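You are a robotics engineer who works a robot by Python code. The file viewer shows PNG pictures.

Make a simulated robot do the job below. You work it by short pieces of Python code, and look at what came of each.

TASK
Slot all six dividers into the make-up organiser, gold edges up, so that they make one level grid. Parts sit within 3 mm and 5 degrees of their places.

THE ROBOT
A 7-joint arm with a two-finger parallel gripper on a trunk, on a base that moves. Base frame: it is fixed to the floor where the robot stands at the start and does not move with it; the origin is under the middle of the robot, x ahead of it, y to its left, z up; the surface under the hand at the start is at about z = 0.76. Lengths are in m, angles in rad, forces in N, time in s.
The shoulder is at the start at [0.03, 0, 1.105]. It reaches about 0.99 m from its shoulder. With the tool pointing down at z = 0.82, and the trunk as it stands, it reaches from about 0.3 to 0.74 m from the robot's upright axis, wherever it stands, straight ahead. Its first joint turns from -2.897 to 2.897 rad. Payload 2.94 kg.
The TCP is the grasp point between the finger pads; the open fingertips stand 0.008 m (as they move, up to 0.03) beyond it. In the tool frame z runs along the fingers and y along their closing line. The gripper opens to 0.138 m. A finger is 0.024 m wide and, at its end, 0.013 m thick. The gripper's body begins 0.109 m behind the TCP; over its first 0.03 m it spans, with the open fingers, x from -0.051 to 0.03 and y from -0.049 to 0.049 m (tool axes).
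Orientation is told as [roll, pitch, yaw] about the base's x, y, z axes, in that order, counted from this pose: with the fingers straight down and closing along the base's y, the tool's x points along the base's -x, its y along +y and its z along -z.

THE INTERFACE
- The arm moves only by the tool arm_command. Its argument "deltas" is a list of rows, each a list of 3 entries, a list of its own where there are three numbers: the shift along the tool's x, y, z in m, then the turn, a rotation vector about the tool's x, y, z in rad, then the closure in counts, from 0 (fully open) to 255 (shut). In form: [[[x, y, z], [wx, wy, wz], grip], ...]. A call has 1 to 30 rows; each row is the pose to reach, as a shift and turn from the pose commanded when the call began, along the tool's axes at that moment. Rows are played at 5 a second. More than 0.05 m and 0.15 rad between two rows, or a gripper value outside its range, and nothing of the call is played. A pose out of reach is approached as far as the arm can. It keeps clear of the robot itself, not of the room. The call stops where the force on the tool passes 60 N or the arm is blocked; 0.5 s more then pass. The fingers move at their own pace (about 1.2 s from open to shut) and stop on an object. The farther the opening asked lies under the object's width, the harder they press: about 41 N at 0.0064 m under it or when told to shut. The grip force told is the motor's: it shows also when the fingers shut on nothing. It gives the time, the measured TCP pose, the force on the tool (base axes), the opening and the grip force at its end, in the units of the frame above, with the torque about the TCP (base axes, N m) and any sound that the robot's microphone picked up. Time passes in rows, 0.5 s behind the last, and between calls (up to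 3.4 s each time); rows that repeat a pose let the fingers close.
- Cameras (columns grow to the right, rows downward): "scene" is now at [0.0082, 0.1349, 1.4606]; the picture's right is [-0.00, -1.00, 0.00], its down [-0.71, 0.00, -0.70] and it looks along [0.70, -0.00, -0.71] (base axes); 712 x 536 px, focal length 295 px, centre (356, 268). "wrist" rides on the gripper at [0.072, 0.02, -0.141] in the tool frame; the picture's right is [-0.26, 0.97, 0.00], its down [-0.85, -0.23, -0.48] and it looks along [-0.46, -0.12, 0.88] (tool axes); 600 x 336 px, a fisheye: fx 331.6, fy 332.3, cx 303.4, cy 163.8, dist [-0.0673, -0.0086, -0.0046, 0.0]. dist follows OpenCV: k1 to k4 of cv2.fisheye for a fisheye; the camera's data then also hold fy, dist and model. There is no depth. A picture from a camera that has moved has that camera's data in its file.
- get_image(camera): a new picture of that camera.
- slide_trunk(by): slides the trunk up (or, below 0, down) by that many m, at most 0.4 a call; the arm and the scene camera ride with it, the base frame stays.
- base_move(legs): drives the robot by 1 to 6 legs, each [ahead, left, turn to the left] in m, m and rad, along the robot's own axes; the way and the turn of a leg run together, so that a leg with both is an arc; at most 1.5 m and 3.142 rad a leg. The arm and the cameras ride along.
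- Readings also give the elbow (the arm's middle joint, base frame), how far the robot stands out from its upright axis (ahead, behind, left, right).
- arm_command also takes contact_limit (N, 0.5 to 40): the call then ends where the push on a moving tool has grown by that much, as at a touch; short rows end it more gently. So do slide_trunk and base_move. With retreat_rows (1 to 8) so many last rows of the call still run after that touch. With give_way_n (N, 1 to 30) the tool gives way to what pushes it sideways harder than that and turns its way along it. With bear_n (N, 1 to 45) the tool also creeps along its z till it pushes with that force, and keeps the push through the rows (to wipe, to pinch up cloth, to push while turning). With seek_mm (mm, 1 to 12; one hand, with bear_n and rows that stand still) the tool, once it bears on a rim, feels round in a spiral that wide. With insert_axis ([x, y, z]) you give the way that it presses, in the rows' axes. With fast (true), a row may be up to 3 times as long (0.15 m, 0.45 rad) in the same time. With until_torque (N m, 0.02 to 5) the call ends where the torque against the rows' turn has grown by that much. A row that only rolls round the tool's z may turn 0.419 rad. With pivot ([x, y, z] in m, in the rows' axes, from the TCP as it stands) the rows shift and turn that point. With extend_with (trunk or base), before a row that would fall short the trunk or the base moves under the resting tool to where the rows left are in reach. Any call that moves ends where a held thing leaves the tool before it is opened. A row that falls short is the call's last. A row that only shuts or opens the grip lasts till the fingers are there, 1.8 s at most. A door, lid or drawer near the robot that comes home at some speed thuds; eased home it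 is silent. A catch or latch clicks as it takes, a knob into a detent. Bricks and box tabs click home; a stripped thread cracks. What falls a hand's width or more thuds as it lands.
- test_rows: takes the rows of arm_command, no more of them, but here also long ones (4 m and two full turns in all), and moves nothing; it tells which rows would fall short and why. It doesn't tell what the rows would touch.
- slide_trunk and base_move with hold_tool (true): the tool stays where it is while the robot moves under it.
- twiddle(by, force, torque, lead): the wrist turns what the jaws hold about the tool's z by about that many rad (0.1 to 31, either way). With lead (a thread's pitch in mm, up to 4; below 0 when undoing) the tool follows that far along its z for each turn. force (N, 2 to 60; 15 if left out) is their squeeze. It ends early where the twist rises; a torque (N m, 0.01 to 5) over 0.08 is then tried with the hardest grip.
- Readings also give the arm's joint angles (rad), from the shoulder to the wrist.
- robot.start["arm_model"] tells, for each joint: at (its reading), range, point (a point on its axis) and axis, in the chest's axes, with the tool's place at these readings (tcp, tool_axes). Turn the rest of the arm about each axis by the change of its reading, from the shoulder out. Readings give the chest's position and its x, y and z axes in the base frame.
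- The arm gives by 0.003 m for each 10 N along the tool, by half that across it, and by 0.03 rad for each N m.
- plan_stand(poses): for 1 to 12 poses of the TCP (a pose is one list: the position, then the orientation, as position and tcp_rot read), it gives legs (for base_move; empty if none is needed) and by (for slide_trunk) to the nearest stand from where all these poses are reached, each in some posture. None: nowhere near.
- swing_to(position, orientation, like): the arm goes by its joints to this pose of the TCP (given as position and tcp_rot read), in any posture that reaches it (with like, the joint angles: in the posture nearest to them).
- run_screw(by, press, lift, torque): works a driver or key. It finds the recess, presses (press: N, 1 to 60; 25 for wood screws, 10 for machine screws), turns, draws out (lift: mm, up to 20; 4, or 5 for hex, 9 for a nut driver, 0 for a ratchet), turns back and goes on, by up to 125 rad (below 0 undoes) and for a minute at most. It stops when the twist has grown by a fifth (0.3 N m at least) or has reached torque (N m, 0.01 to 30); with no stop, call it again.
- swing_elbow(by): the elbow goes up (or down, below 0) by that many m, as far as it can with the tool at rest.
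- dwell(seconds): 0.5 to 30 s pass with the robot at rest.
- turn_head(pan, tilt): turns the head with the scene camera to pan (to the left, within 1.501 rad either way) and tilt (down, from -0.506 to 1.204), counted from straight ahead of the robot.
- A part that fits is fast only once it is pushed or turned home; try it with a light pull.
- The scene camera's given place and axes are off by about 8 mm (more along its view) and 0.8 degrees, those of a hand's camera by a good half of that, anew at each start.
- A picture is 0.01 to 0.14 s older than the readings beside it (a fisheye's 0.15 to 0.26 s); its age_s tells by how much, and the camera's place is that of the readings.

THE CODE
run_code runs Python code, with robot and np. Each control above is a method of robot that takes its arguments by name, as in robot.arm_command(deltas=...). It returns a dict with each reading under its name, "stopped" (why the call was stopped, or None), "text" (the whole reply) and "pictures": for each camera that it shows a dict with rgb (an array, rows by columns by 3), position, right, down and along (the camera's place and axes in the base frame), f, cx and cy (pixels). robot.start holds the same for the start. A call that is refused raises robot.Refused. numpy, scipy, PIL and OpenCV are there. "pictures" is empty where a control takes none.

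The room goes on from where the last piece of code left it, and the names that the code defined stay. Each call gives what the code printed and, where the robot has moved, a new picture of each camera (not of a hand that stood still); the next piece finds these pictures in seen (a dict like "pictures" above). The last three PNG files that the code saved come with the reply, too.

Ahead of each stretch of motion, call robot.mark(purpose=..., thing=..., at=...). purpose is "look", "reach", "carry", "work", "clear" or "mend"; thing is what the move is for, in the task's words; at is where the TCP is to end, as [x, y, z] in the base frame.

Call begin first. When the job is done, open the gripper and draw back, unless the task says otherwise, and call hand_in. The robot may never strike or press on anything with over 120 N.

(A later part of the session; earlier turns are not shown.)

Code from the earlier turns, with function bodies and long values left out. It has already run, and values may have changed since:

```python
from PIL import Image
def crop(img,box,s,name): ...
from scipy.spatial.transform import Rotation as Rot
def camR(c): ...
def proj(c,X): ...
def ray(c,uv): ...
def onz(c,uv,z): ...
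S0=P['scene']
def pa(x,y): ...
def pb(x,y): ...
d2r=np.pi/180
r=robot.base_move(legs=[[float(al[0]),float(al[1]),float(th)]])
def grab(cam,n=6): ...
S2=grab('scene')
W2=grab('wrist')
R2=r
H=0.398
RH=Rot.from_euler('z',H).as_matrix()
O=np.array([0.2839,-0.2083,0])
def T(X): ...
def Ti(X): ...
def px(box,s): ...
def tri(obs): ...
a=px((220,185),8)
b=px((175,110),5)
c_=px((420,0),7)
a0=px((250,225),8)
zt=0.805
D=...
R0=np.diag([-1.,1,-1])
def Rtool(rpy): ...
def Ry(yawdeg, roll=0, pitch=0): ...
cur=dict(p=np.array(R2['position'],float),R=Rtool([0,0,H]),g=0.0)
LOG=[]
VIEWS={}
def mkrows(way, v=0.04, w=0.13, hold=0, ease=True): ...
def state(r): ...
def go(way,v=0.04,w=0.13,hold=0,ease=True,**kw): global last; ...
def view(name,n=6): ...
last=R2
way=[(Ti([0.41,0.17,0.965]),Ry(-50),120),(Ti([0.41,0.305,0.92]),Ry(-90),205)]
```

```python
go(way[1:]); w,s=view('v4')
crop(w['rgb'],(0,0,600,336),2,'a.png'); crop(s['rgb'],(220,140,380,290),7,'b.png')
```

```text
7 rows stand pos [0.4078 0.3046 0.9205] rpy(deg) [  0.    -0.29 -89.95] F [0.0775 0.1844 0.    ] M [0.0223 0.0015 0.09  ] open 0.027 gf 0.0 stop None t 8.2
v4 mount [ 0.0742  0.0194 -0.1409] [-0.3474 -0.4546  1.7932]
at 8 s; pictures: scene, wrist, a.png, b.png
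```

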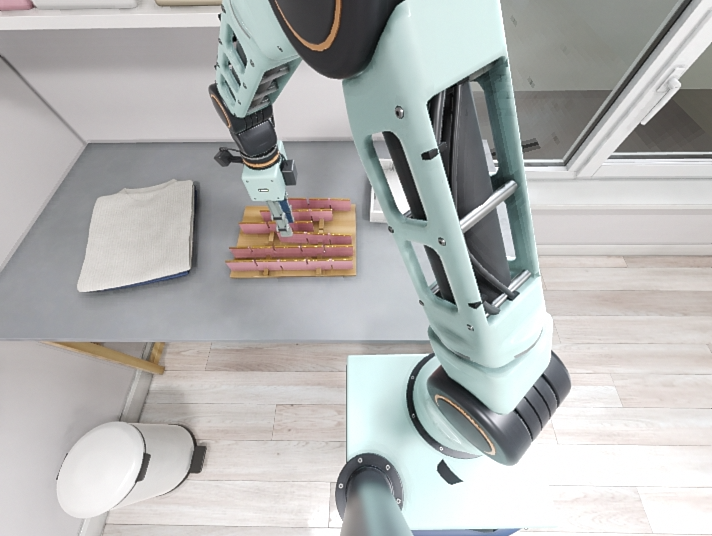

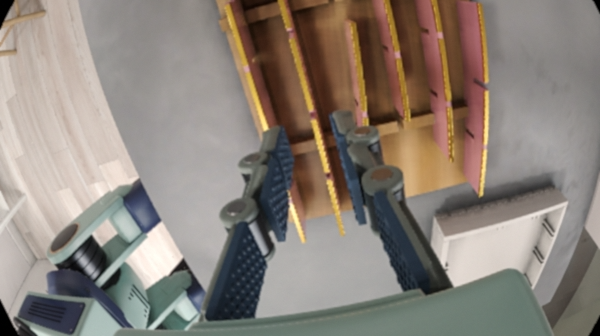

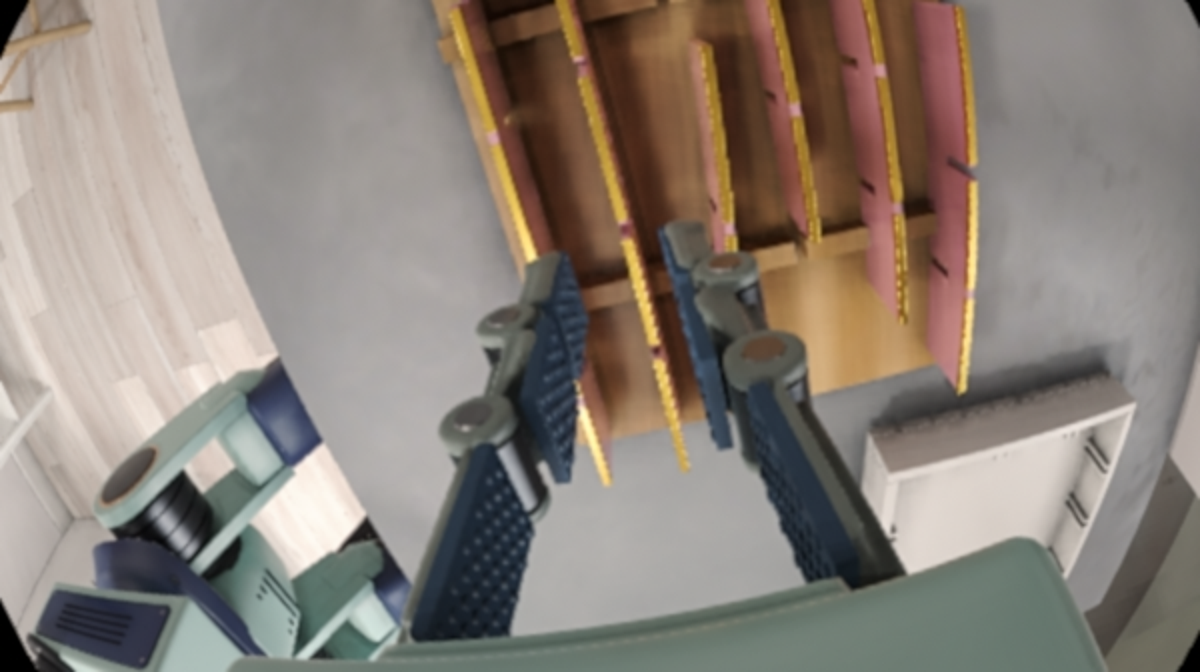

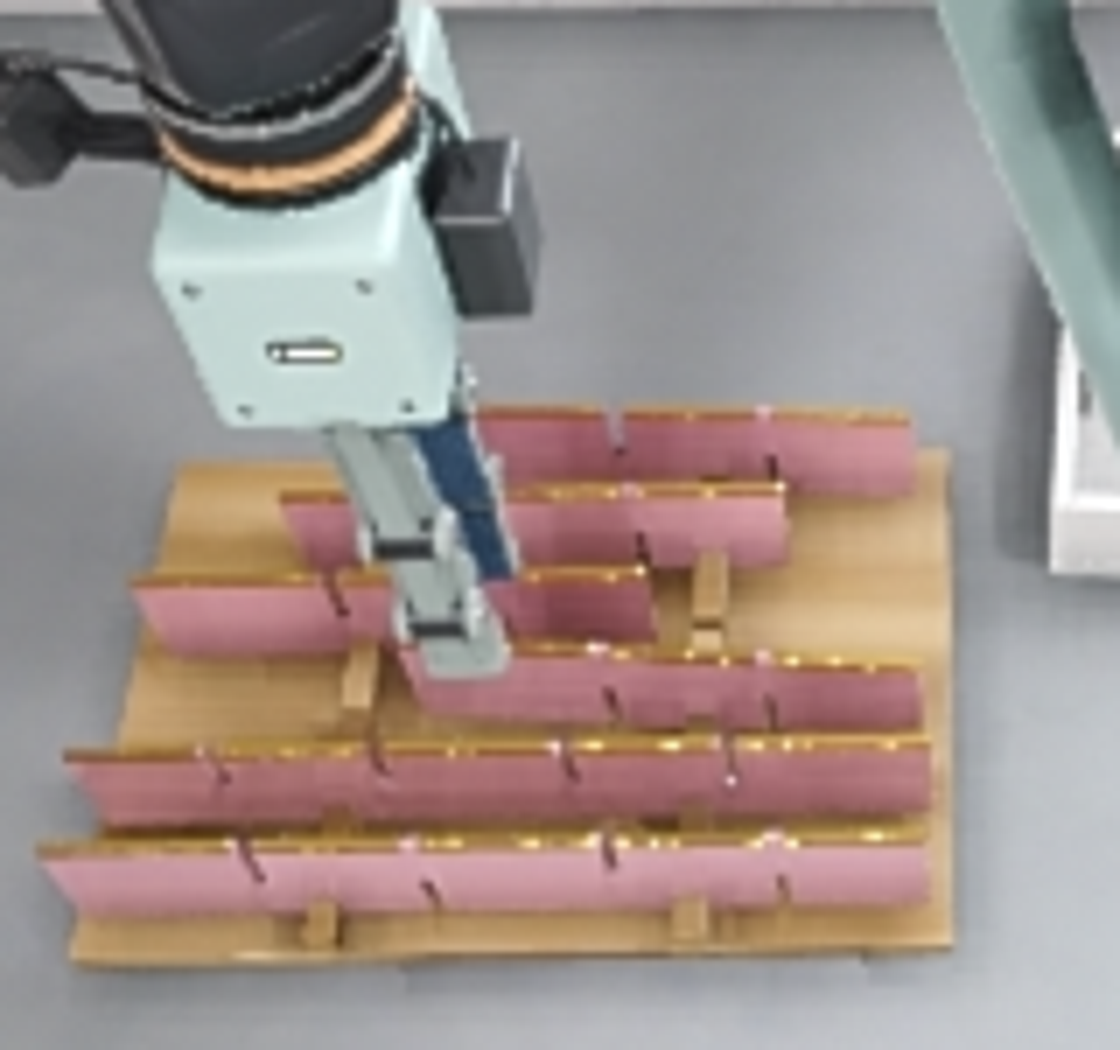

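```python
crop(VIEWS['v4']['w']['rgb'],(210,0,510,260),5,'a.png')
crop(VIEWS['v3']['w']['rgb'],(240,0,540,170),5,'b.png')
crop(VIEWS['v3']['w']['rgb'],(240,140,500,330),5,'c.png')
```

```text
at 8 s; pictures: a.png, b.png, c.png
```

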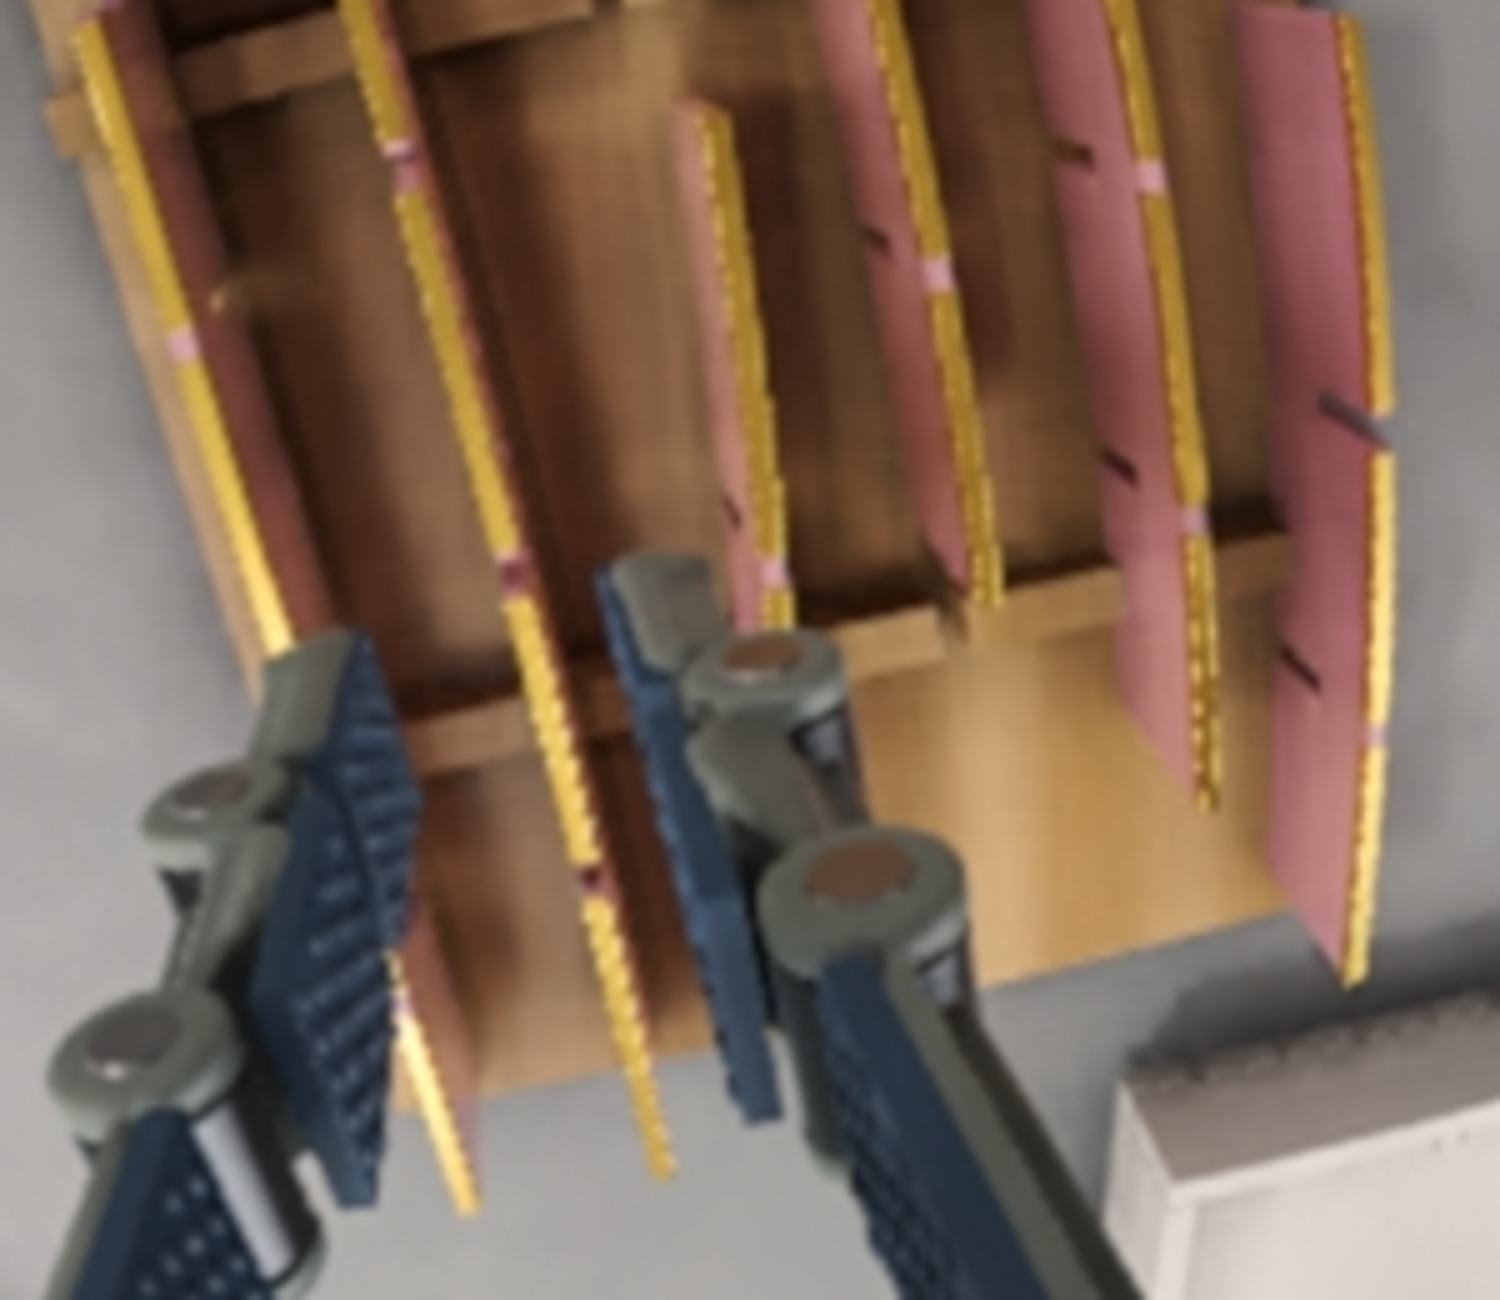

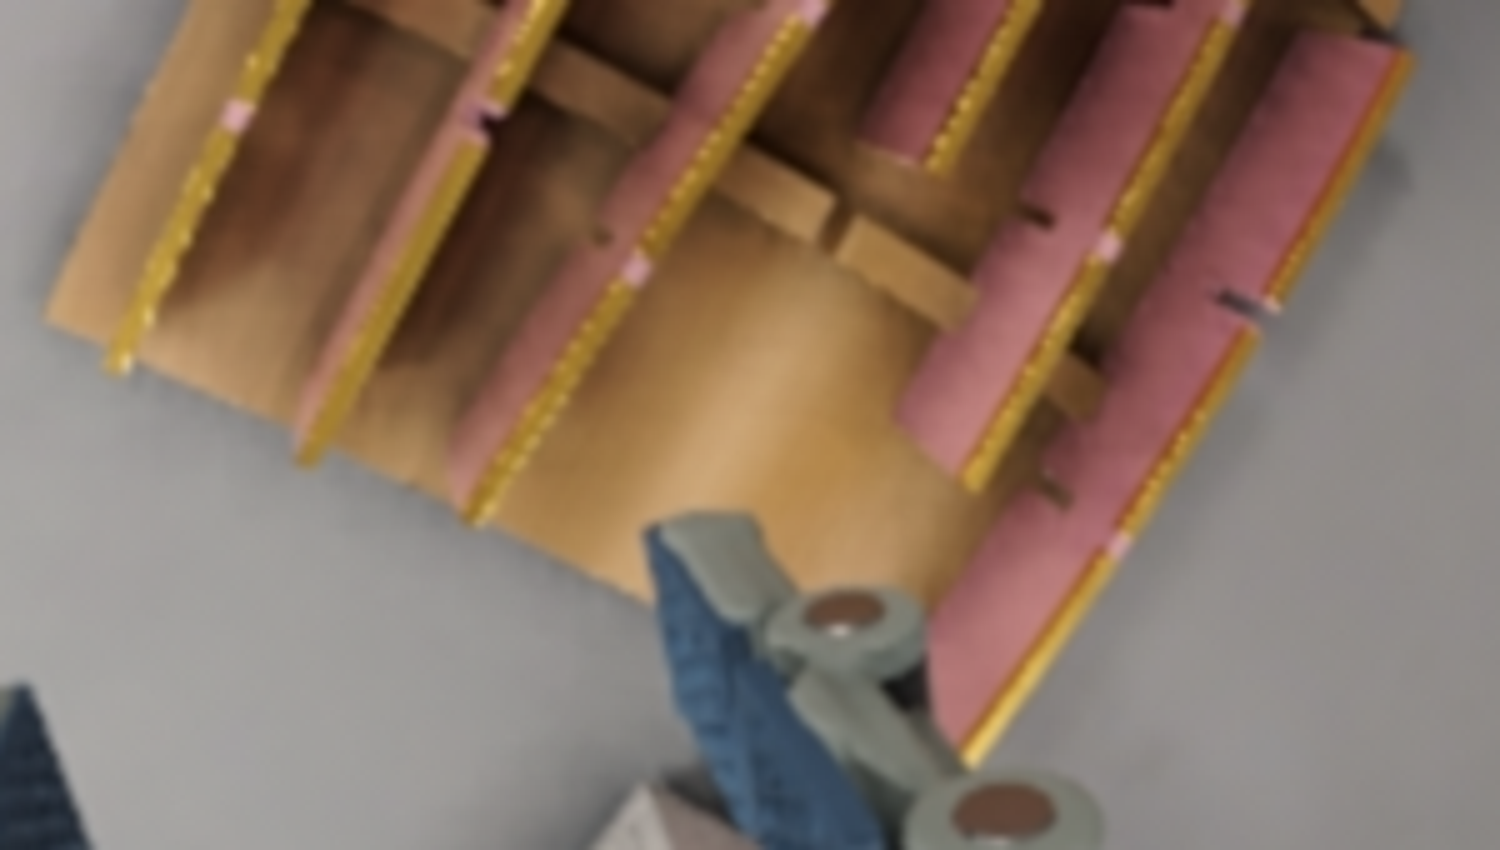

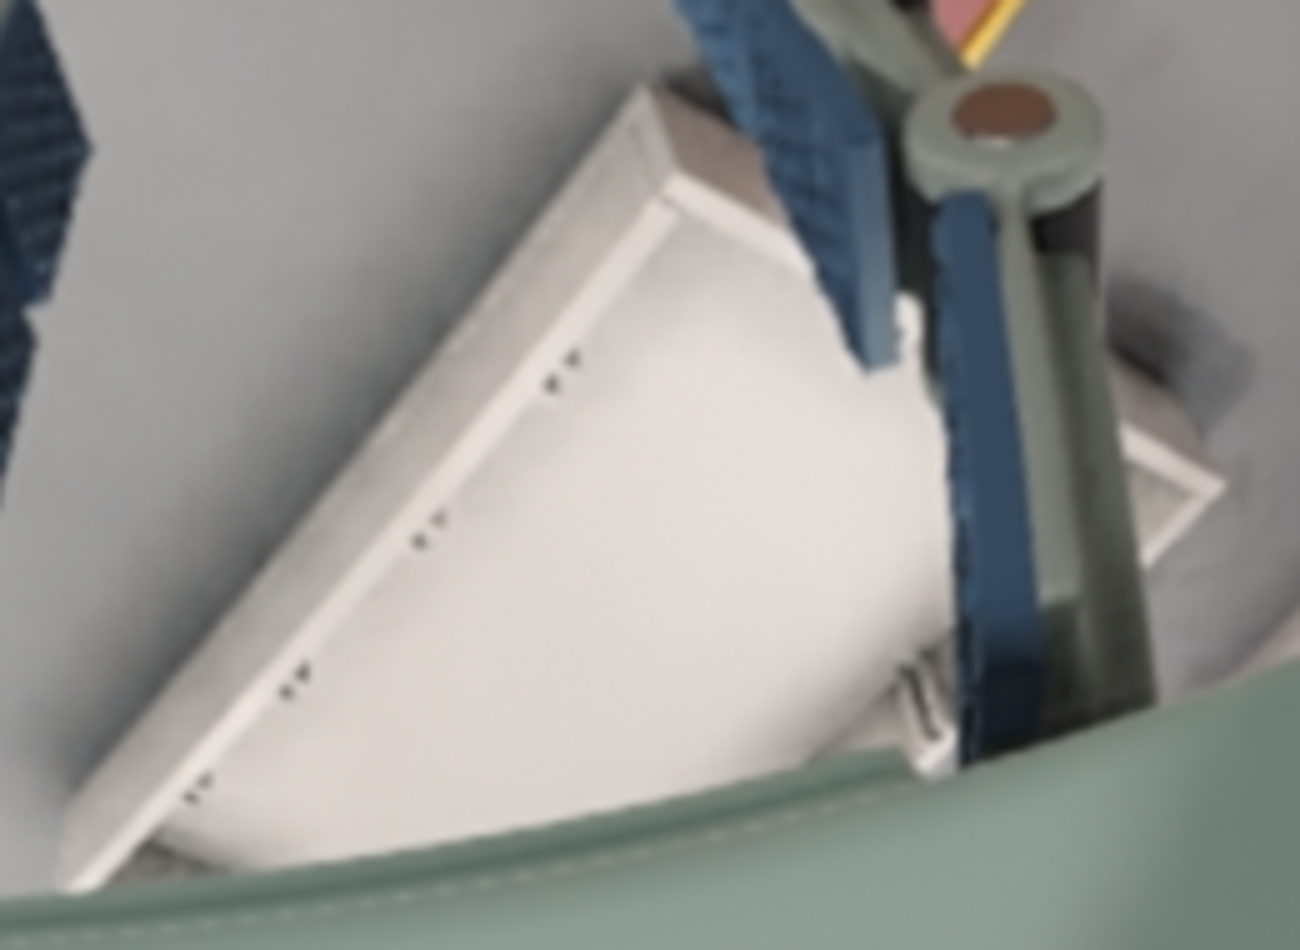

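```python
from scipy.optimize import least_squares
OBS={}
def addobs(v,box,s,d):
    f=px(box,s)
    for k,p in d.items(): OBS[(v,k)]=np.array(f(*p))
addobs('v4',(210,0),5,{'L1.2':(183,345),'L1.4':(402,1005),'L1.5':(468,1215),'L2.2':(403,167),'L2.3':(513,573),'L2.4':(592,880),'L2.5':(664,1178),'S1.0':(712,110),'S1.1':(774,573),'S2.2':(936,274),'S2.3':(988,608),'S3.1':(1152,177),'S3.2':(1195,520),'S3.3':(1208,810),'S4.0':(1348,15),'S4.1':(1382,433),'S4.2':(1377,732),'S4.3':(1353,986),'B.nl':(1173,1187)})
addobs('v3',(240,0),5,{'L1.4':(236,116),'L1.5':(117,376),'L2.4':(485,124),'L2.5':(307,467),'S1.1':(811,10),'S1.2':(636,270),'S1.3':(476,523),'S2.3':(936,172),'S3.1':(1232,10),'S3.2':(1106,247),'S3.3':(971,490),'S4.0':(1403,52),'S4.1':(1262,322),'S4.2':(1118,546)})
addobs('v3',(240,140),5,{'B.nl':(677,172),'B.fl':(1227,484)})
addobs('v2',(420,0),7,{'L1.5':(228,70),'L1.4':(492,54),'L1.3':(737,48),'L1.2':(957,57),'L1.1':(1103,73),'L2.5':(256,308),'L2.4':(610,270),'L2.3':(830,255),'L2.2':(1032,250),'L2.1':(1168,250),'S1.3':(300,492),'S1.2':(577,480),'S1.1':(810,472),'S2.3':(762,660),'S2.2':(951,625),'S2.1':(1113,595),'S3.2':(789,846),'S3.1':(977,797),'S3.0':(1158,745),'S4.1':(815,1017),'S4.0':(1025,960)})
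addobs('v2',(175,110),5,{'B.nl':(1270,145),'B.fl':(1245,748),'B.fr':(248,885)})
addobs('v4',(0,0),2,{'B.fl':(1137,404)})
# nominal mount = mean of readings
def mount_of(v):
    R=Rtool(v['r']['tcp_rot']); return R.T@(v['w']['position']-v['r']['position']),R.T@camR(v['w'])
def setmount():
    global PM,RM
    ms=[mount_of(v) for v in VIEWS.values()]
    PM=np.mean([m[0] for m in ms],0); RM=Rot.from_matrix([m[1] for m in ms]).mean().as_matrix()
setmount()
def hand(v):   # hand pose (stand frame): mean of the TCP reading and the one implied by the camera's data
    Ra=Rtool(v['r']['tcp_rot']); Rb=Rot.from_matrix(camR(v['w'])@RM.T).as_matrix()
    R=Rot.from_matrix([Ra,Rb]).mean().as_matrix()
    p=0.5*(np.array(v['r']['position'])+v['w']['position']-Rb@PM)
    return T(p),RH.T@R
def mkcam(p,R,m,intr=None):
    Rc=R@Rot.from_rotvec(m[3:6]).as_matrix()@RM; c=dict(W2); c.pop('rgb')
    c.update(position=p+R@(PM+m[:3]),right=Rc[:,0],down=Rc[:,1],along=Rc[:,2]); return c
class Par:
    def __init__(s): s.v={};s.sig={};s.p0={}
    def add(s,k,v,sig=None): s.v[k]=np.atleast_1d(np.array(v,float)); s.p0[k]=s.v[k].copy(); s.sig[k]=None if sig is None else np.broadcast_to(np.array(sig,float),s.v[k].shape)
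    def solve(s,fun,keys=None,**kw):
        keys=keys or list(s.v); sz=np.cumsum([0]+[len(s.v[k]) for k in keys])
        def un(x):
            d=dict(s.v); d.update({k:x[sz[i]:sz[i+1]] for i,k in enumerate(keys)}); return d
        def f(x):
            d=un(x); return np.concatenate([fun(d)]+[(d[k]-s.p0[k])/s.sig[k] for k in keys if s.sig[k] is not None])
        o=least_squares(f,np.concatenate([s.v[k] for k in keys]),x_scale=1e-3,**kw)
        s.v=un(o.x); C=np.linalg.pinv(o.jac.T@o.jac); sd=np.sqrt(np.diag(C)); s.sd={k:sd[sz[i]:sz[i+1]] for i,k in enumerate(keys)}; s.C=C; return o
Q=Par()
Q.add('m',np.zeros(6),[.004]*3+[.008]*3)
for k,v in dict(L1=(0.37,0.46,-1.56),L2=(0.41,0.46,-1.56),S1=(0.46,0.345,-1.63),S2=(0.49,0.45,-1.55),S3=(0.53,0.40,-1.55),S4=(0.58,0.35,-1.59)).items(): Q.add(k,v,[.05,.05,.1])
Q.add('zt',0.82,.05); Q.add('sL',[0.054,0.114,0.184,0.244,0.319],.02); Q.add('sS',[0.077,0.139,0.2],.02)
Q.add('B',[0.61,-0.065,-0.085,0.81],.05); Q.add('Bs',[0.21,0.33],.02)
for v in VIEWS: Q.add('e'+v,np.zeros(6),[.0004]*3+[.001]*3)
def rot2(a): return np.array([[np.cos(a),-np.sin(a)],[np.sin(a),np.cos(a)]])
def pt(d,k):
    a,b=k.split('.')
    if a=='B':
        q=np.array([(-1 if b[0]=='n' else 1)*d['Bs'][0]/2,(1 if b[1]=='l' else -1)*d['Bs'][1]/2]); return np.r_[d['B'][:2]+rot2(d['B'][2])@q,d['B'][3]]
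    s=np.r_[0,d['sL'] if a[0]=='L' else d['sS']]
    if a=='L1': s=s[-1]-s[::-1]
    return np.r_[d[a][:2]+s[int(b)]*np.array([np.cos(d[a][2]),np.sin(d[a][2])]),d['zt']]
HP={}
def vpose(d,v):
    if v not in HP: HP[v]=hand(VIEWS[v])
    p,R=HP[v]; e=d.get('e'+v,np.zeros(6)); return p+e[:3],Rot.from_rotvec(e[3:]).as_matrix()@R
def vcam(d,v): return mkcam(*vpose(d,v),d['m'])
def res_pts(d):
    cams={v:vcam(d,v) for v in {k[0] for k in OBS}}
    return np.concatenate([(proj(cams[v],pt(d,k))[0]-uv)/0.5 for (v,k),uv in OBS.items()])
o=Q.solve(res_pts,loss='soft_l1')
for k in Q.v: print(k,Q.v[k],Q.sd[k])
rr=res_pts(Q.v).reshape(-1,2)*.5; print('rms',rr.std())
for k,e in zip(OBS,rr):
    if abs(e).max()>0.7: print(k,e)
print(PM)
```

```text
m [ 0.0037 -0.0058  0.0001  0.0011 -0.0043 -0.0084] [0.0029 0.0029 0.004  0.0025 0.0034 0.0087]
L1 [ 0.3648  0.4759 -1.5739] [0.0038 0.0039 0.009 ]
L2 [ 0.4061  0.4747 -1.5764] [0.0035 0.0037 0.0089]
S1 [ 0.4539  0.357  -1.6534] [0.0024 0.0025 0.0094]
S2 [ 0.4842  0.4636 -1.5729] [0.0032 0.0035 0.0112]
S3 [ 0.5246  0.4121 -1.5714] [0.0025 0.0029 0.0101]
S4 [ 0.5697  0.3594 -1.6201] [0.002  0.0023 0.0097]
zt [0.8045] [0.005]
sL [0.0548 0.1152 0.1848 0.245  0.3194] [0.0008 0.0014 0.0021 0.0027 0.0035]
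sS [0.0776 0.1396 0.1992] [0.001  0.0016 0.0023]
B [ 0.6128 -0.0692 -0.0795  0.7955] [0.0022 0.0022 0.0093 0.0052]
Bs [0.2147 0.3335] [0.0023 0.0034]
ev2 [ 0.0001  0.0002 -0.      0.0004 -0.     -0.0024] [0.0004 0.0005 0.0004 0.0011 0.001  0.0021]
ev3 [-0.0008 -0.0004  0.0006 -0.0005 -0.0001  0.0017] [0.0008 0.0005 0.0007 0.0011 0.001  0.0018]
ev4 [ 0.0003  0.0001 -0.0004  0.0003  0.0002  0.0002] [0.0006 0.0004 0.0006 0.001  0.001  0.001 ]
rms 0.4010002177660661
('v4', 'L1.5') [ 1.1173 -0.4607]
('v4', 'S4.2') [-0.2756  0.8608]
('v4', 'S4.3') [ 0.1374 -0.7079]
('v3', 'S1.3') [-1.2268  0.5118]
('v3', 'S2.3') [-0.8051 -0.0258]
('v3', 'S4.0') [ 1.086  -0.1678]
('v3', 'S4.1') [ 0.2223 -1.1203]
('v3', 'B.fl') [0.9149 0.3037]
('v2', 'L2.5') [ 1.1778 -0.0766]
('v2', 'S1.3') [0.7434 0.4849]
('v2', 'S4.1') [-0.8301  0.1409]
('v4', 'B.fl') [-0.556  -0.8563]
[ 0.0741  0.02   -0.1404]
at 8 s; pictures: none, as the robot has not moved
```

```python
def mosaic(items,name,s):
    ims=[Image.fromarray(i).crop(b) for i,b in items]; Wd=sum(i.width for i in ims); Hh=max(i.height for i in ims)
    M=Image.new('RGB',(Wd*s,Hh*s)); x=0
    for i in ims: M.paste(i.resize((i.width*s,i.height*s),Image.BICUBIC),(x,0)); x+=i.width*s
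    M.save(name)
gam=lambda im,g=0.7:(255*(im/255.)**g).astype(np.uint8)
mosaic([(gam(VIEWS['v2']['w']['rgb']),(95,155,215,300)),(gam(VIEWS['v2']['w']['rgb']),(425,90,560,235))],'a.png',6)
mosaic([(gam(VIEWS['v3']['w']['rgb']),(165,125,270,265)),(gam(VIEWS['v3']['w']['rgb']),(360,90,470,230))],'b.png',6)
mosaic([(gam(VIEWS['v4']['w']['rgb']),(210,100,420,255))],'c.png',6)
print([VIEWS[v]['r']['opening'] for v in VIEWS])
```

```text
[0.1379, 0.0728, 0.027]
at 8 s; pictures: a.png, b.png, c.png
```

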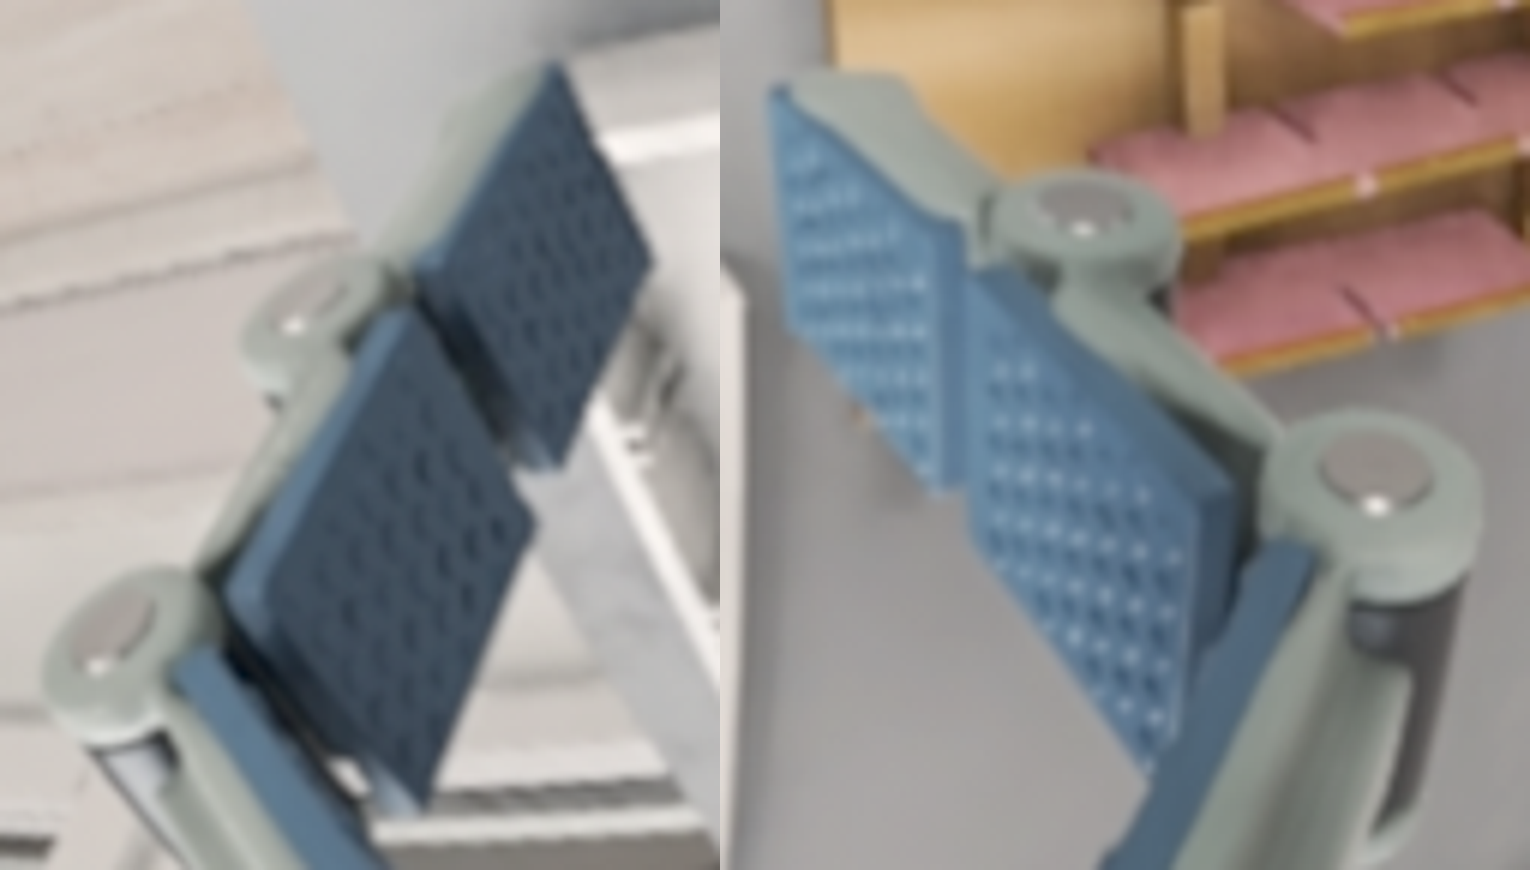

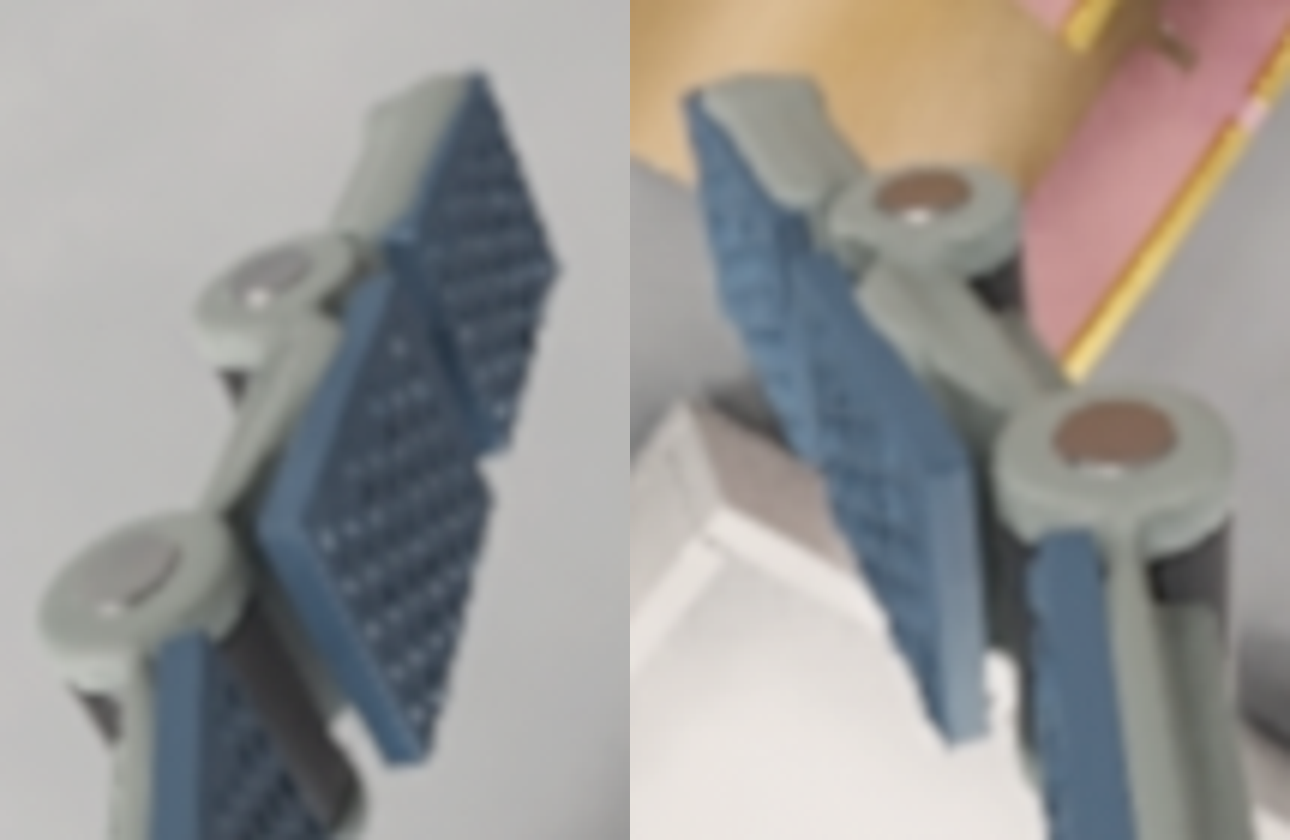

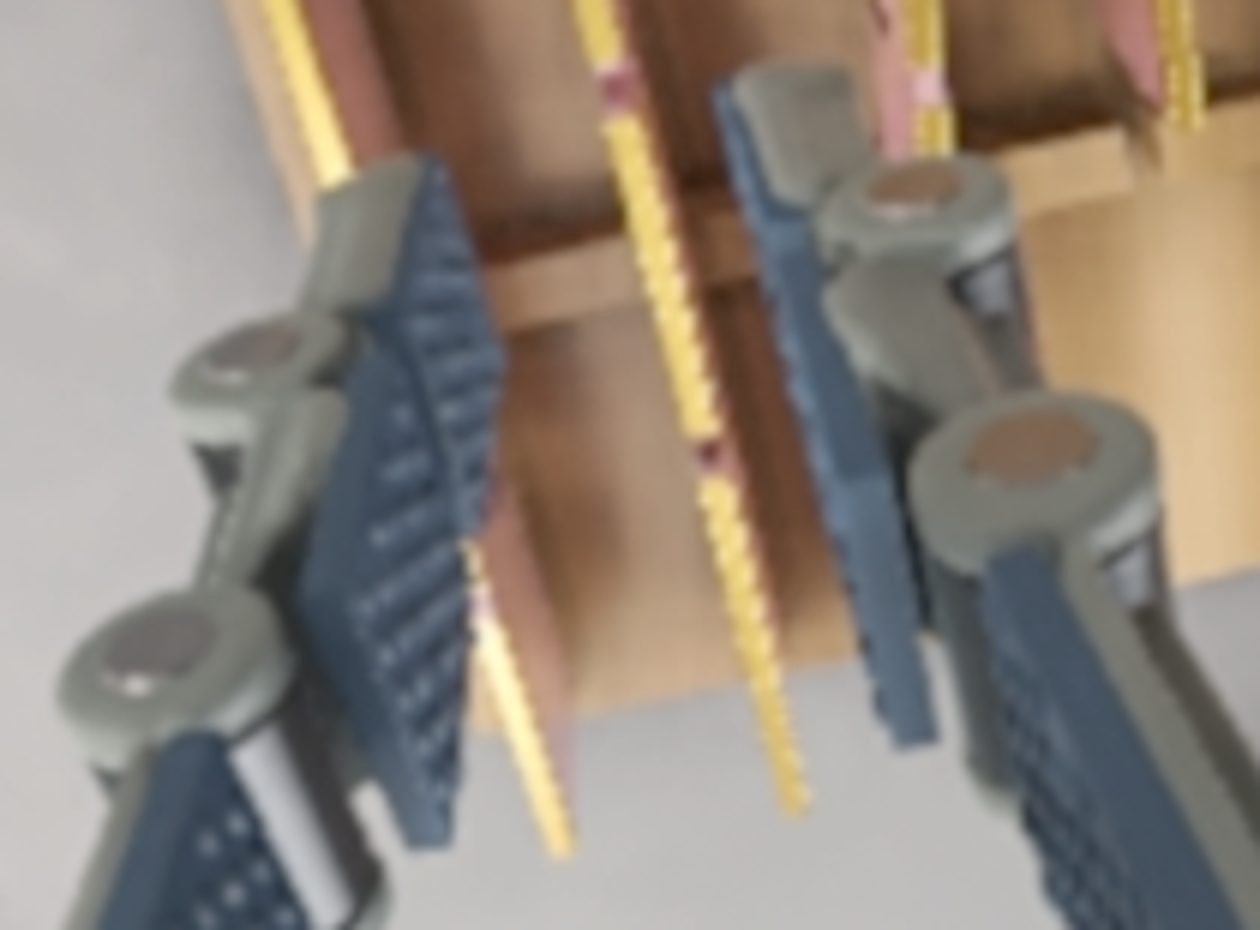

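```python
FO=[]
def addf(v,box,xo,sgn,d):
    f=px(box,6)
    for k,p in d.items(): FO.append((v,sgn,k,np.array(f(p[0]-xo,p[1]))))
addf('v2',(95,155),0,-1,dict(A=(556,62),B=(655,264),E=(428,808),h1=(308,298),h2=(112,625)))
addf('v2',(425,90),720,1,dict(A=(770,90),B=(788,326),h1=(1085,200),h2=(1375,466)))
addf('v3',(165,125),0,-1,dict(A=(483,70),B=(562,268),E=(428,762),h1=(268,272),h2=(127,568)))
addf('v3',(360,90),630,1,dict(A=(682,98),B=(720,312),E=(950,746),h1=(923,190),h2=(1114,432)))
addf('v4',(210,100),0,-1,dict(A=(440,157),B=(507,357),E=(449,848),h1=(243,348),h2=(156,641)))
addf('v4',(210,100),0,1,dict(A=(714,88),E=(895,750),h1=(916,182),h2=(1033,446)))
Q.add('fA',[0.011,0,0.008],[.002,.0007,.001]); Q.add('fE',[-0.012,0,-0.05],[.002,.0007,.03]); Q.add('fh1',[0.014,0.01,-0.02],.02); Q.add('fh2',[0.014,0.01,-0.05],.02); Q.add('fdz',[0.017,0.021],.02)
def res_f(d):
    c=mkcam(np.zeros(3),np.eye(3),d['m']); out=[]
    for v,sg,k,uv in FO:
        q=d['f'+k] if k!='B' else d['fA']*[-1,1,1]
        X=[q[0],sg*(VIEWS[v]['r']['opening']/2+q[1]),q[2]+{'v2':0,'v3':d['fdz'][0],'v4':d['fdz'][1]}[v]]
        out.append((proj(c,X)[0]-uv)/0.5)
    return np.concatenate(out)
o=Q.solve(lambda d:np.r_[res_pts(d),res_f(d)],loss='soft_l1')
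for k in Q.v: print(k,Q.v[k],Q.sd[k])
print(res_pts(Q.v).std()*.5,res_f(Q.v).std()*.5)
for f_,e in zip(FO,res_f(Q.v).reshape(-1,2)*.5): print(f_[:3],e.round(1),end='; ')
```

```text
m [ 0.0035 -0.0033 -0.007   0.0011 -0.005  -0.0012] [0.0006 0.0003 0.0013 0.0014 0.003  0.0013]
L1 [ 0.3685  0.4755 -1.581 ] [0.001 0.001 0.003]
L2 [ 0.4095  0.4739 -1.5835] [0.001  0.001  0.0027]
S1 [ 0.4562  0.3566 -1.6603] [0.0008 0.0007 0.004 ]
S2 [ 0.487   0.4624 -1.5799] [0.0014 0.0009 0.0073]
S3 [ 0.5269  0.4108 -1.5783] [0.001  0.0008 0.0053]
S4 [ 0.5713  0.3581 -1.6269] [0.0009 0.0007 0.0045]
zt [0.8134] [0.0015]
sL [0.0545 0.1146 0.1837 0.2436 0.3175] [0.0006 0.0008 0.0007 0.001  0.0011]
sS [0.0772 0.1388 0.1981] [0.0005 0.0005 0.0007]
B [ 0.6113 -0.0684 -0.0865  0.8045] [0.0012 0.0011 0.0039 0.0019]
Bs [0.2137 0.3318] [0.0012 0.0017]
ev2 [ 0.0001  0.0002 -0.0001  0.0003  0.0001 -0.0021] [0.0004 0.0005 0.0004 0.001  0.001  0.0018]
ev3 [-0.0011 -0.0007  0.0006 -0.0006 -0.      0.0017] [0.0006 0.0005 0.0007 0.0012 0.001  0.0018]
ev4 [ 0.0005  0.0002 -0.0003  0.0003  0.0001  0.0003] [0.0007 0.0004 0.0005 0.0011 0.001  0.001 ]
fA [ 0.0116 -0.      0.0083] [0.0001 0.0002 0.0011]
fE [-0.0133  0.0029 -0.0615] [0.0006 0.0003 0.0013]
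fh1 [ 0.0121  0.0144 -0.0256] [0.0005 0.0003 0.0014]
fh2 [ 0.0116  0.0152 -0.0657] [0.0005 0.0002 0.0013]
fdz [0.0198 0.0215] [0.0003 0.0003]
0.4039994614380658 0.3365436884078157
('v2', -1, 'A') [0.5 0.5]; ('v2', -1, 'B') [-0.2 -0.2]; ('v2', -1, 'E') [-0.3  0.3]; ('v2', -1, 'h1') [-0.5 -0.5]; ('v2', -1, 'h2') [-0.1 -0.1]; ('v2', 1, 'A') [-0.2  0.4]; ('v2', 1, 'B') [ 0.7 -0.3]; ('v2', 1, 'h1') [-0.2  0.1]; ('v2', 1, 'h2') [-0.2 -0.1]; ('v3', -1, 'A') [0.5 0. ]; ('v3', -1, 'B') [-0.2  0.3]; ('v3', -1, 'E') [-0.  -0.1]; ('v3', -1, 'h1') [-0.1 -0.1]; ('v3', -1, 'h2') [-0.2  0.1]; ('v3', 1, 'A') [-0.5 -0.3]; ('v3', 1, 'B') [ 0.3 -0. ]; ('v3', 1, 'E') [-0.8  0.2]; ('v3', 1, 'h1') [ 0.2 -0.1]; ('v3', 1, 'h2') [-0.2  0. ]; ('v4', -1, 'A') [ 0.1 -0.4]; ('v4', -1, 'B') [-0.1  0.5]; ('v4', -1, 'E') [ 0.2 -0.5]; ('v4', -1, 'h1') [0.9 0.1]; ('v4', -1, 'h2') [0.1 0.5]; ('v4', 1, 'A') [-0.1 -0.3]; ('v4', 1, 'E') [0.6 0. ]; ('v4', 1, 'h1') [0.2 0.5]; ('v4', 1, 'h2') [ 0.  -0.2];
at 8 s; pictures: none, as the robot has not moved
```

```python
def dpt(k,s,d=None):
    d=d or Q.v; return np.r_[d[k][:2]+s*np.array([np.cos(d[k][2]),np.sin(d[k][2])]),d['zt']]
d=Q.v
f4=px((210,0),5); f3=px((240,0),5)
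print('S4 bottom left',tri([(vcam(d,'v4'),f4(1238,5)),(vcam(d,'v3'),f3(1300,33))]))
print('S3 bottom right',tri([(vcam(d,'v4'),f4(1118,690)),(vcam(d,'v3'),f3(897,412))]))
print('box bottom nl',tri([(vcam(d,'v4'),f4(1120,1075)),(vcam(d,'v3'),px((240,140),5)(645,85)),(vcam(d,'v2'),px((175,110),5)(1215,80))]))
g=dpt('L2',0.159); g[2]=0.823; print(g)
off=np.array([0.0012,0.0003,-0.0005])
robot.mark(purpose='reach',thing='dark long divider',at=Ti(g).tolist())
yL2=np.degrees(d['L2'][2])
go([(Ti(g+off+[0,0,0.04]),Ry(yL2),212),(Ti(g+off),Ry(yL2),212)],v=0.025); w,s=view('v5')
crop(w['rgb'],(150,0,500,336),4,'a.png')
```

```text
S4 bottom left (array([0.5721, 0.3573, 0.7652]), [array([-0.5, -0.1]), array([0.3, 0.3])])
S3 bottom right (array([0.5241, 0.2154, 0.7639]), [array([0.4, 0.1]), array([-0.3, -0.3])])
box bottom nl (array([0.5199, 0.1053, 0.7601]), [array([-0. ,  0.3]), array([ 0.6, -0.1]), array([-0.2, -0.3])])
[0.4075 0.3149 0.823 ]
6 rows stand pos [0.4089 0.3153 0.821 ] rpy(deg) [ -0.06  -0.23 -90.53] F [ 0.0147 -0.2231 -0.1   ] M [-0.0092  0.0039 -0.03  ] open 0.0238 gf 0.1 stop None t 9.8
v5 mount [ 0.073   0.0171 -0.1406] [-0.3471 -0.4544  1.7933]
at 10 s; pictures: scene, wrist, a.png
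```

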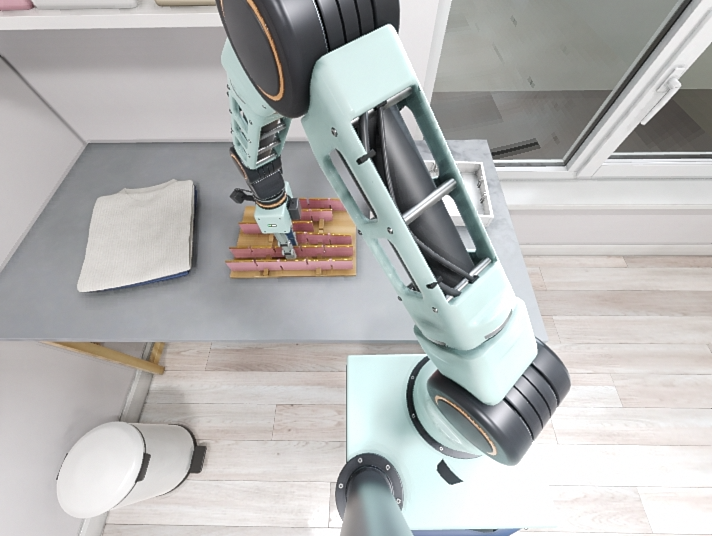

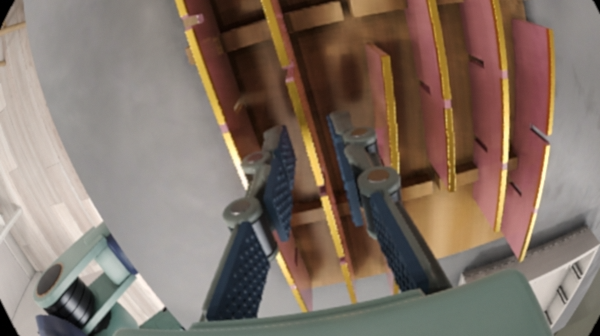

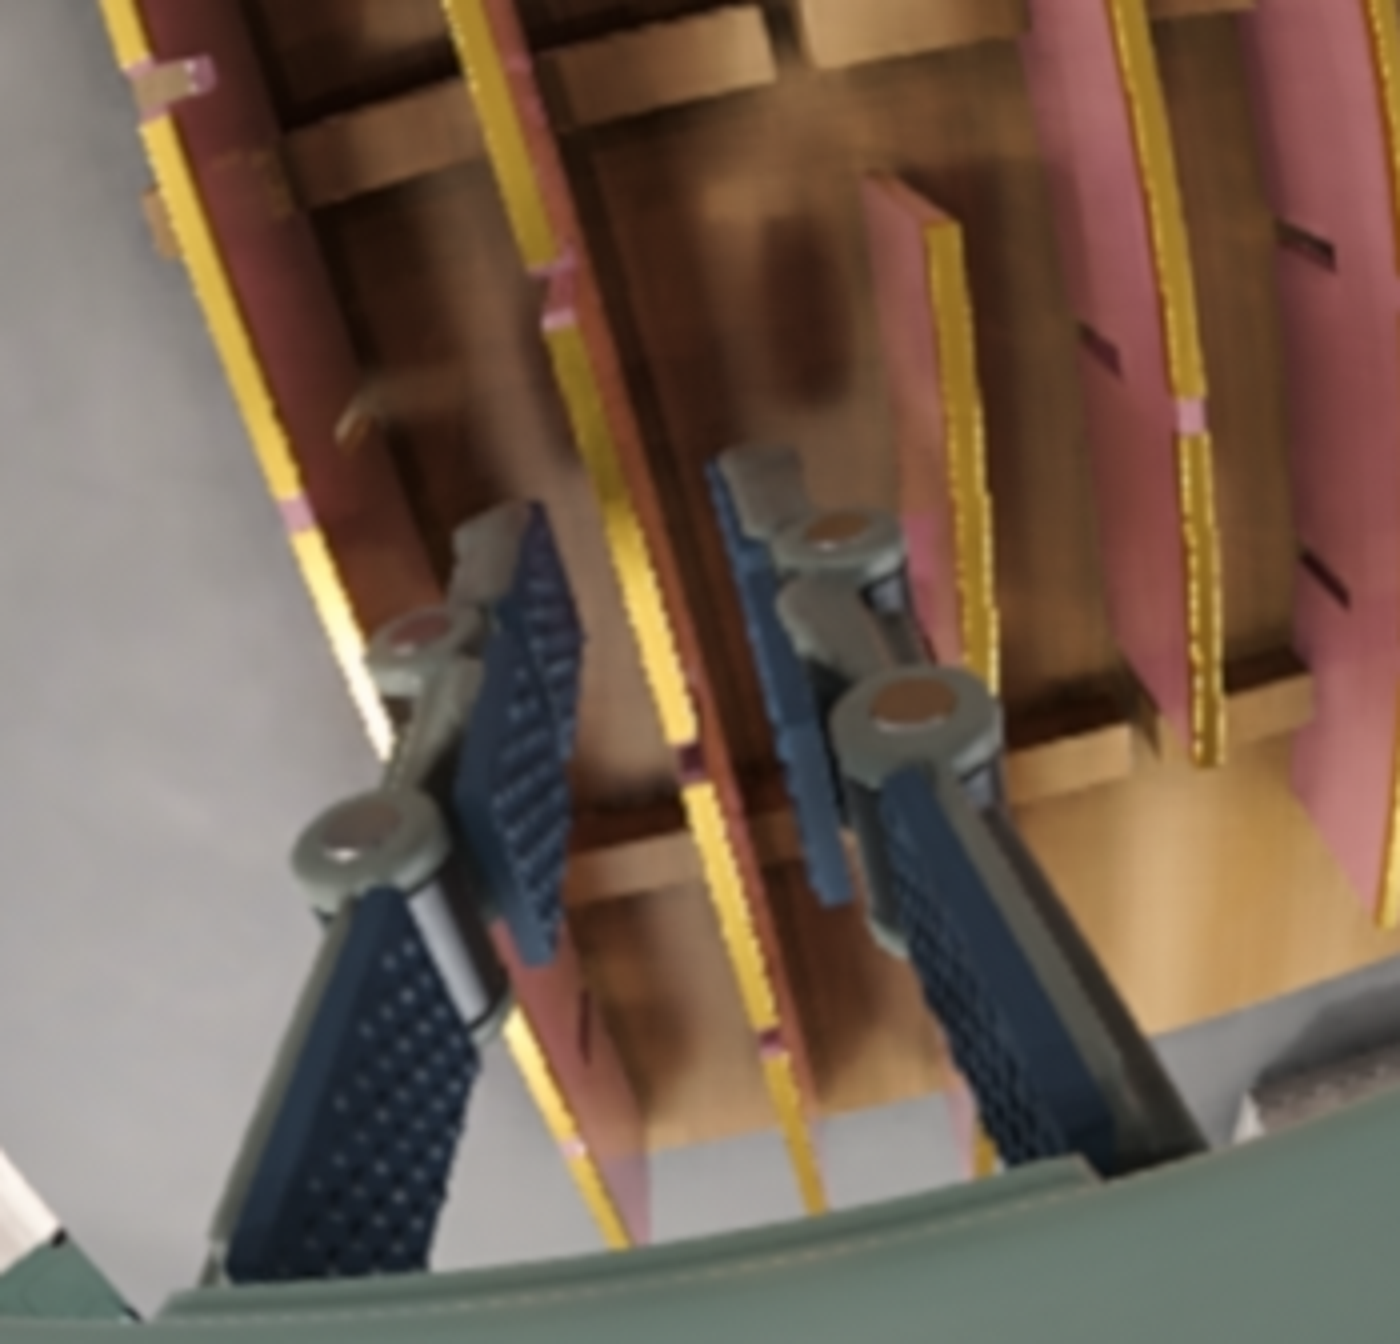

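```python
addobs('v5',(150,0),4,{'L1.1':(147,92),'L1.2':(296,515),'L1.4':(571,1149),'L2.2':(553,298),'L2.3':(688,765),'L2.4':(770,1042),'S1.0':(943,226),'S2.2':(1190,416),'S2.3':(1207,766)})
crop(VIEWS['v5']['w']['rgb'],(440,0,600,336),4,'a.png')
Q.add('ev5',np.zeros(6),[.0004]*3+[.001]*3)
def hand(v,wc=None):
    wc=WC if wc is None else wc
    Ra=Rtool(v['r']['tcp_rot']); Rb=Rot.from_matrix(camR(v['w'])@RM.T).as_matrix()
    R=Rot.from_matrix([Ra,Rb]).mean(weights=[1-wc+1e-9,wc+1e-9]).as_matrix()
    p=(1-wc)*np.array(v['r']['position'])+wc*(v['w']['position']-Rb@PM)
    return T(p),RH.T@R
for WC in (0,1,0.5):
    HP.clear(); o=Q.solve(lambda d:np.r_[res_pts(d),res_f(d)],loss='soft_l1')
    print(WC,o.cost,Q.v['m'],Q.v['zt'],Q.v['L2'],Q.v['B'])
    for v in VIEWS: print('  ',v,Q.v['e'+v],hand(VIEWS[v])[0],np.degrees(Rot.from_matrix(hand(VIEWS[v])[1]@R0).as_euler('xyz')))
for v in VIEWS: print(VIEWS[v]['r']['chest position'],VIEWS[v]['r']['chest axes'][0],VIEWS[v]['r']['robot x, y, heading'],VIEWS[v]['s']['position'],VIEWS[v]['s']['right'],VIEWS[v]['r']['joint angles'])
```

```text
0 61.25936939809131 [ 0.0037 -0.0031 -0.0069  0.0023 -0.0064 -0.0004] [0.8117] [ 0.4104  0.474  -1.5833] [ 0.6128 -0.0701 -0.0871  0.8031]
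   v2 [ 0.0001  0.     -0.0003 -0.0001  0.0002 -0.0025] [ 0.4044 -0.0194  1.01  ] [ 0.0573 -0.0573 -0.    ]
   v3 [-0.0006 -0.0006  0.0003 -0.0006  0.      0.0014] [0.4094 0.1696 0.9659] [ -0.4011  -0.1146 -49.9619]
   v4 [ 0.0015  0.0004 -0.0007  0.0005  0.      0.0009] [0.4078 0.3046 0.9205] [ -0.      -0.2865 -89.9544]
   v5 [-0.0001  0.      0.0013 -0.0003 -0.0002 -0.0004] [0.4089 0.3153 0.821 ] [ -0.0573  -0.2292 -90.5273]
1 64.71616853320639 [ 0.0038 -0.0032 -0.0072  0.0018 -0.0058 -0.0012] [0.8132] [ 0.4082  0.473  -1.5812] [ 0.6108 -0.0681 -0.0852  0.8045]
   v2 [-0.0001  0.0001 -0.0003 -0.0001  0.0004 -0.0008] [ 0.4045 -0.0184  1.0098] [ 0.0295  0.0162 -0.0086]
   v3 [-0.0014 -0.0006  0.0003 -0.0006  0.0001  0.0028] [0.409  0.1694 0.9655] [ -0.3721  -0.1048 -50.0066]
   v4 [ 0.0001 -0.     -0.0013  0.0003  0.0003  0.0007] [0.4073 0.3046 0.9211] [ -0.0013  -0.3701 -89.9011]
   v5 [ 0.0007  0.0004  0.0013 -0.0002 -0.0002 -0.0004] [0.406  0.314  0.8213] [ -0.0546  -0.2962 -90.4795]
0.5 61.7073337594398 [ 0.0037 -0.0032 -0.0071  0.0019 -0.0059 -0.0009] [0.8126] [ 0.4091  0.4735 -1.582 ] [ 0.6116 -0.0689 -0.0859  0.804 ]
   v2 [-0.      0.0001 -0.0003 -0.0001  0.0003 -0.0014] [ 0.4044 -0.0189  1.0099] [ 0.0434 -0.0206 -0.0043]
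   v3 [-0.0011 -0.0007  0.0003 -0.0006  0.0001  0.0021] [0.4092 0.1695 0.9657] [ -0.3866  -0.1097 -49.9843]
   v4 [ 0.0006  0.0001 -0.001   0.0004  0.0001  0.0008] [0.4076 0.3046 0.9208] [ -0.0007  -0.3283 -89.9277]
   v5 [ 0.0001  0.0002  0.0014 -0.0003 -0.0002 -0.0004] [0.4074 0.3146 0.8212] [ -0.0559  -0.2627 -90.5034]
[0.2839, -0.2083, 1.106] [0.9218, 0.3876, 0.0001] [0.2824, -0.2062, 0.398] [ 0.2231 -0.0871  1.4399] [ 0.3866 -0.9223  0.0002] [0.028, 0.105, -0.024, 2.093, 0.003, 0.944, -0.054]
[0.2848, -0.2084, 1.1039] [0.9218, 0.3876, -0.0001] [0.2827, -0.2064, 0.398] [ 0.2237 -0.0874  1.4399] [ 0.3866 -0.9222  0.    ] [-0.374, 0.278, 0.058, 2.011, -0.026, 0.859, 1.319]
[0.2846, -0.2085, 1.1039] [0.9218, 0.3876, 0.0001] [0.2827, -0.2064, 0.398] [ 0.2235 -0.0875  1.4399] [ 0.3866 -0.9222  0.    ] [-0.709, 0.51, -0.038, 1.798, 0.023, 0.838, 2.231]
[0.2847, -0.2084, 1.1039] [0.9218, 0.3877, 0.0] [0.2827, -0.2064, 0.398] [ 0.2236 -0.0874  1.4399] [ 0.3866 -0.9222  0.0001] [-0.726, 0.709, -0.04, 1.805, 0.042, 0.634, 2.241]
at 10 s; pictures: a.png
```

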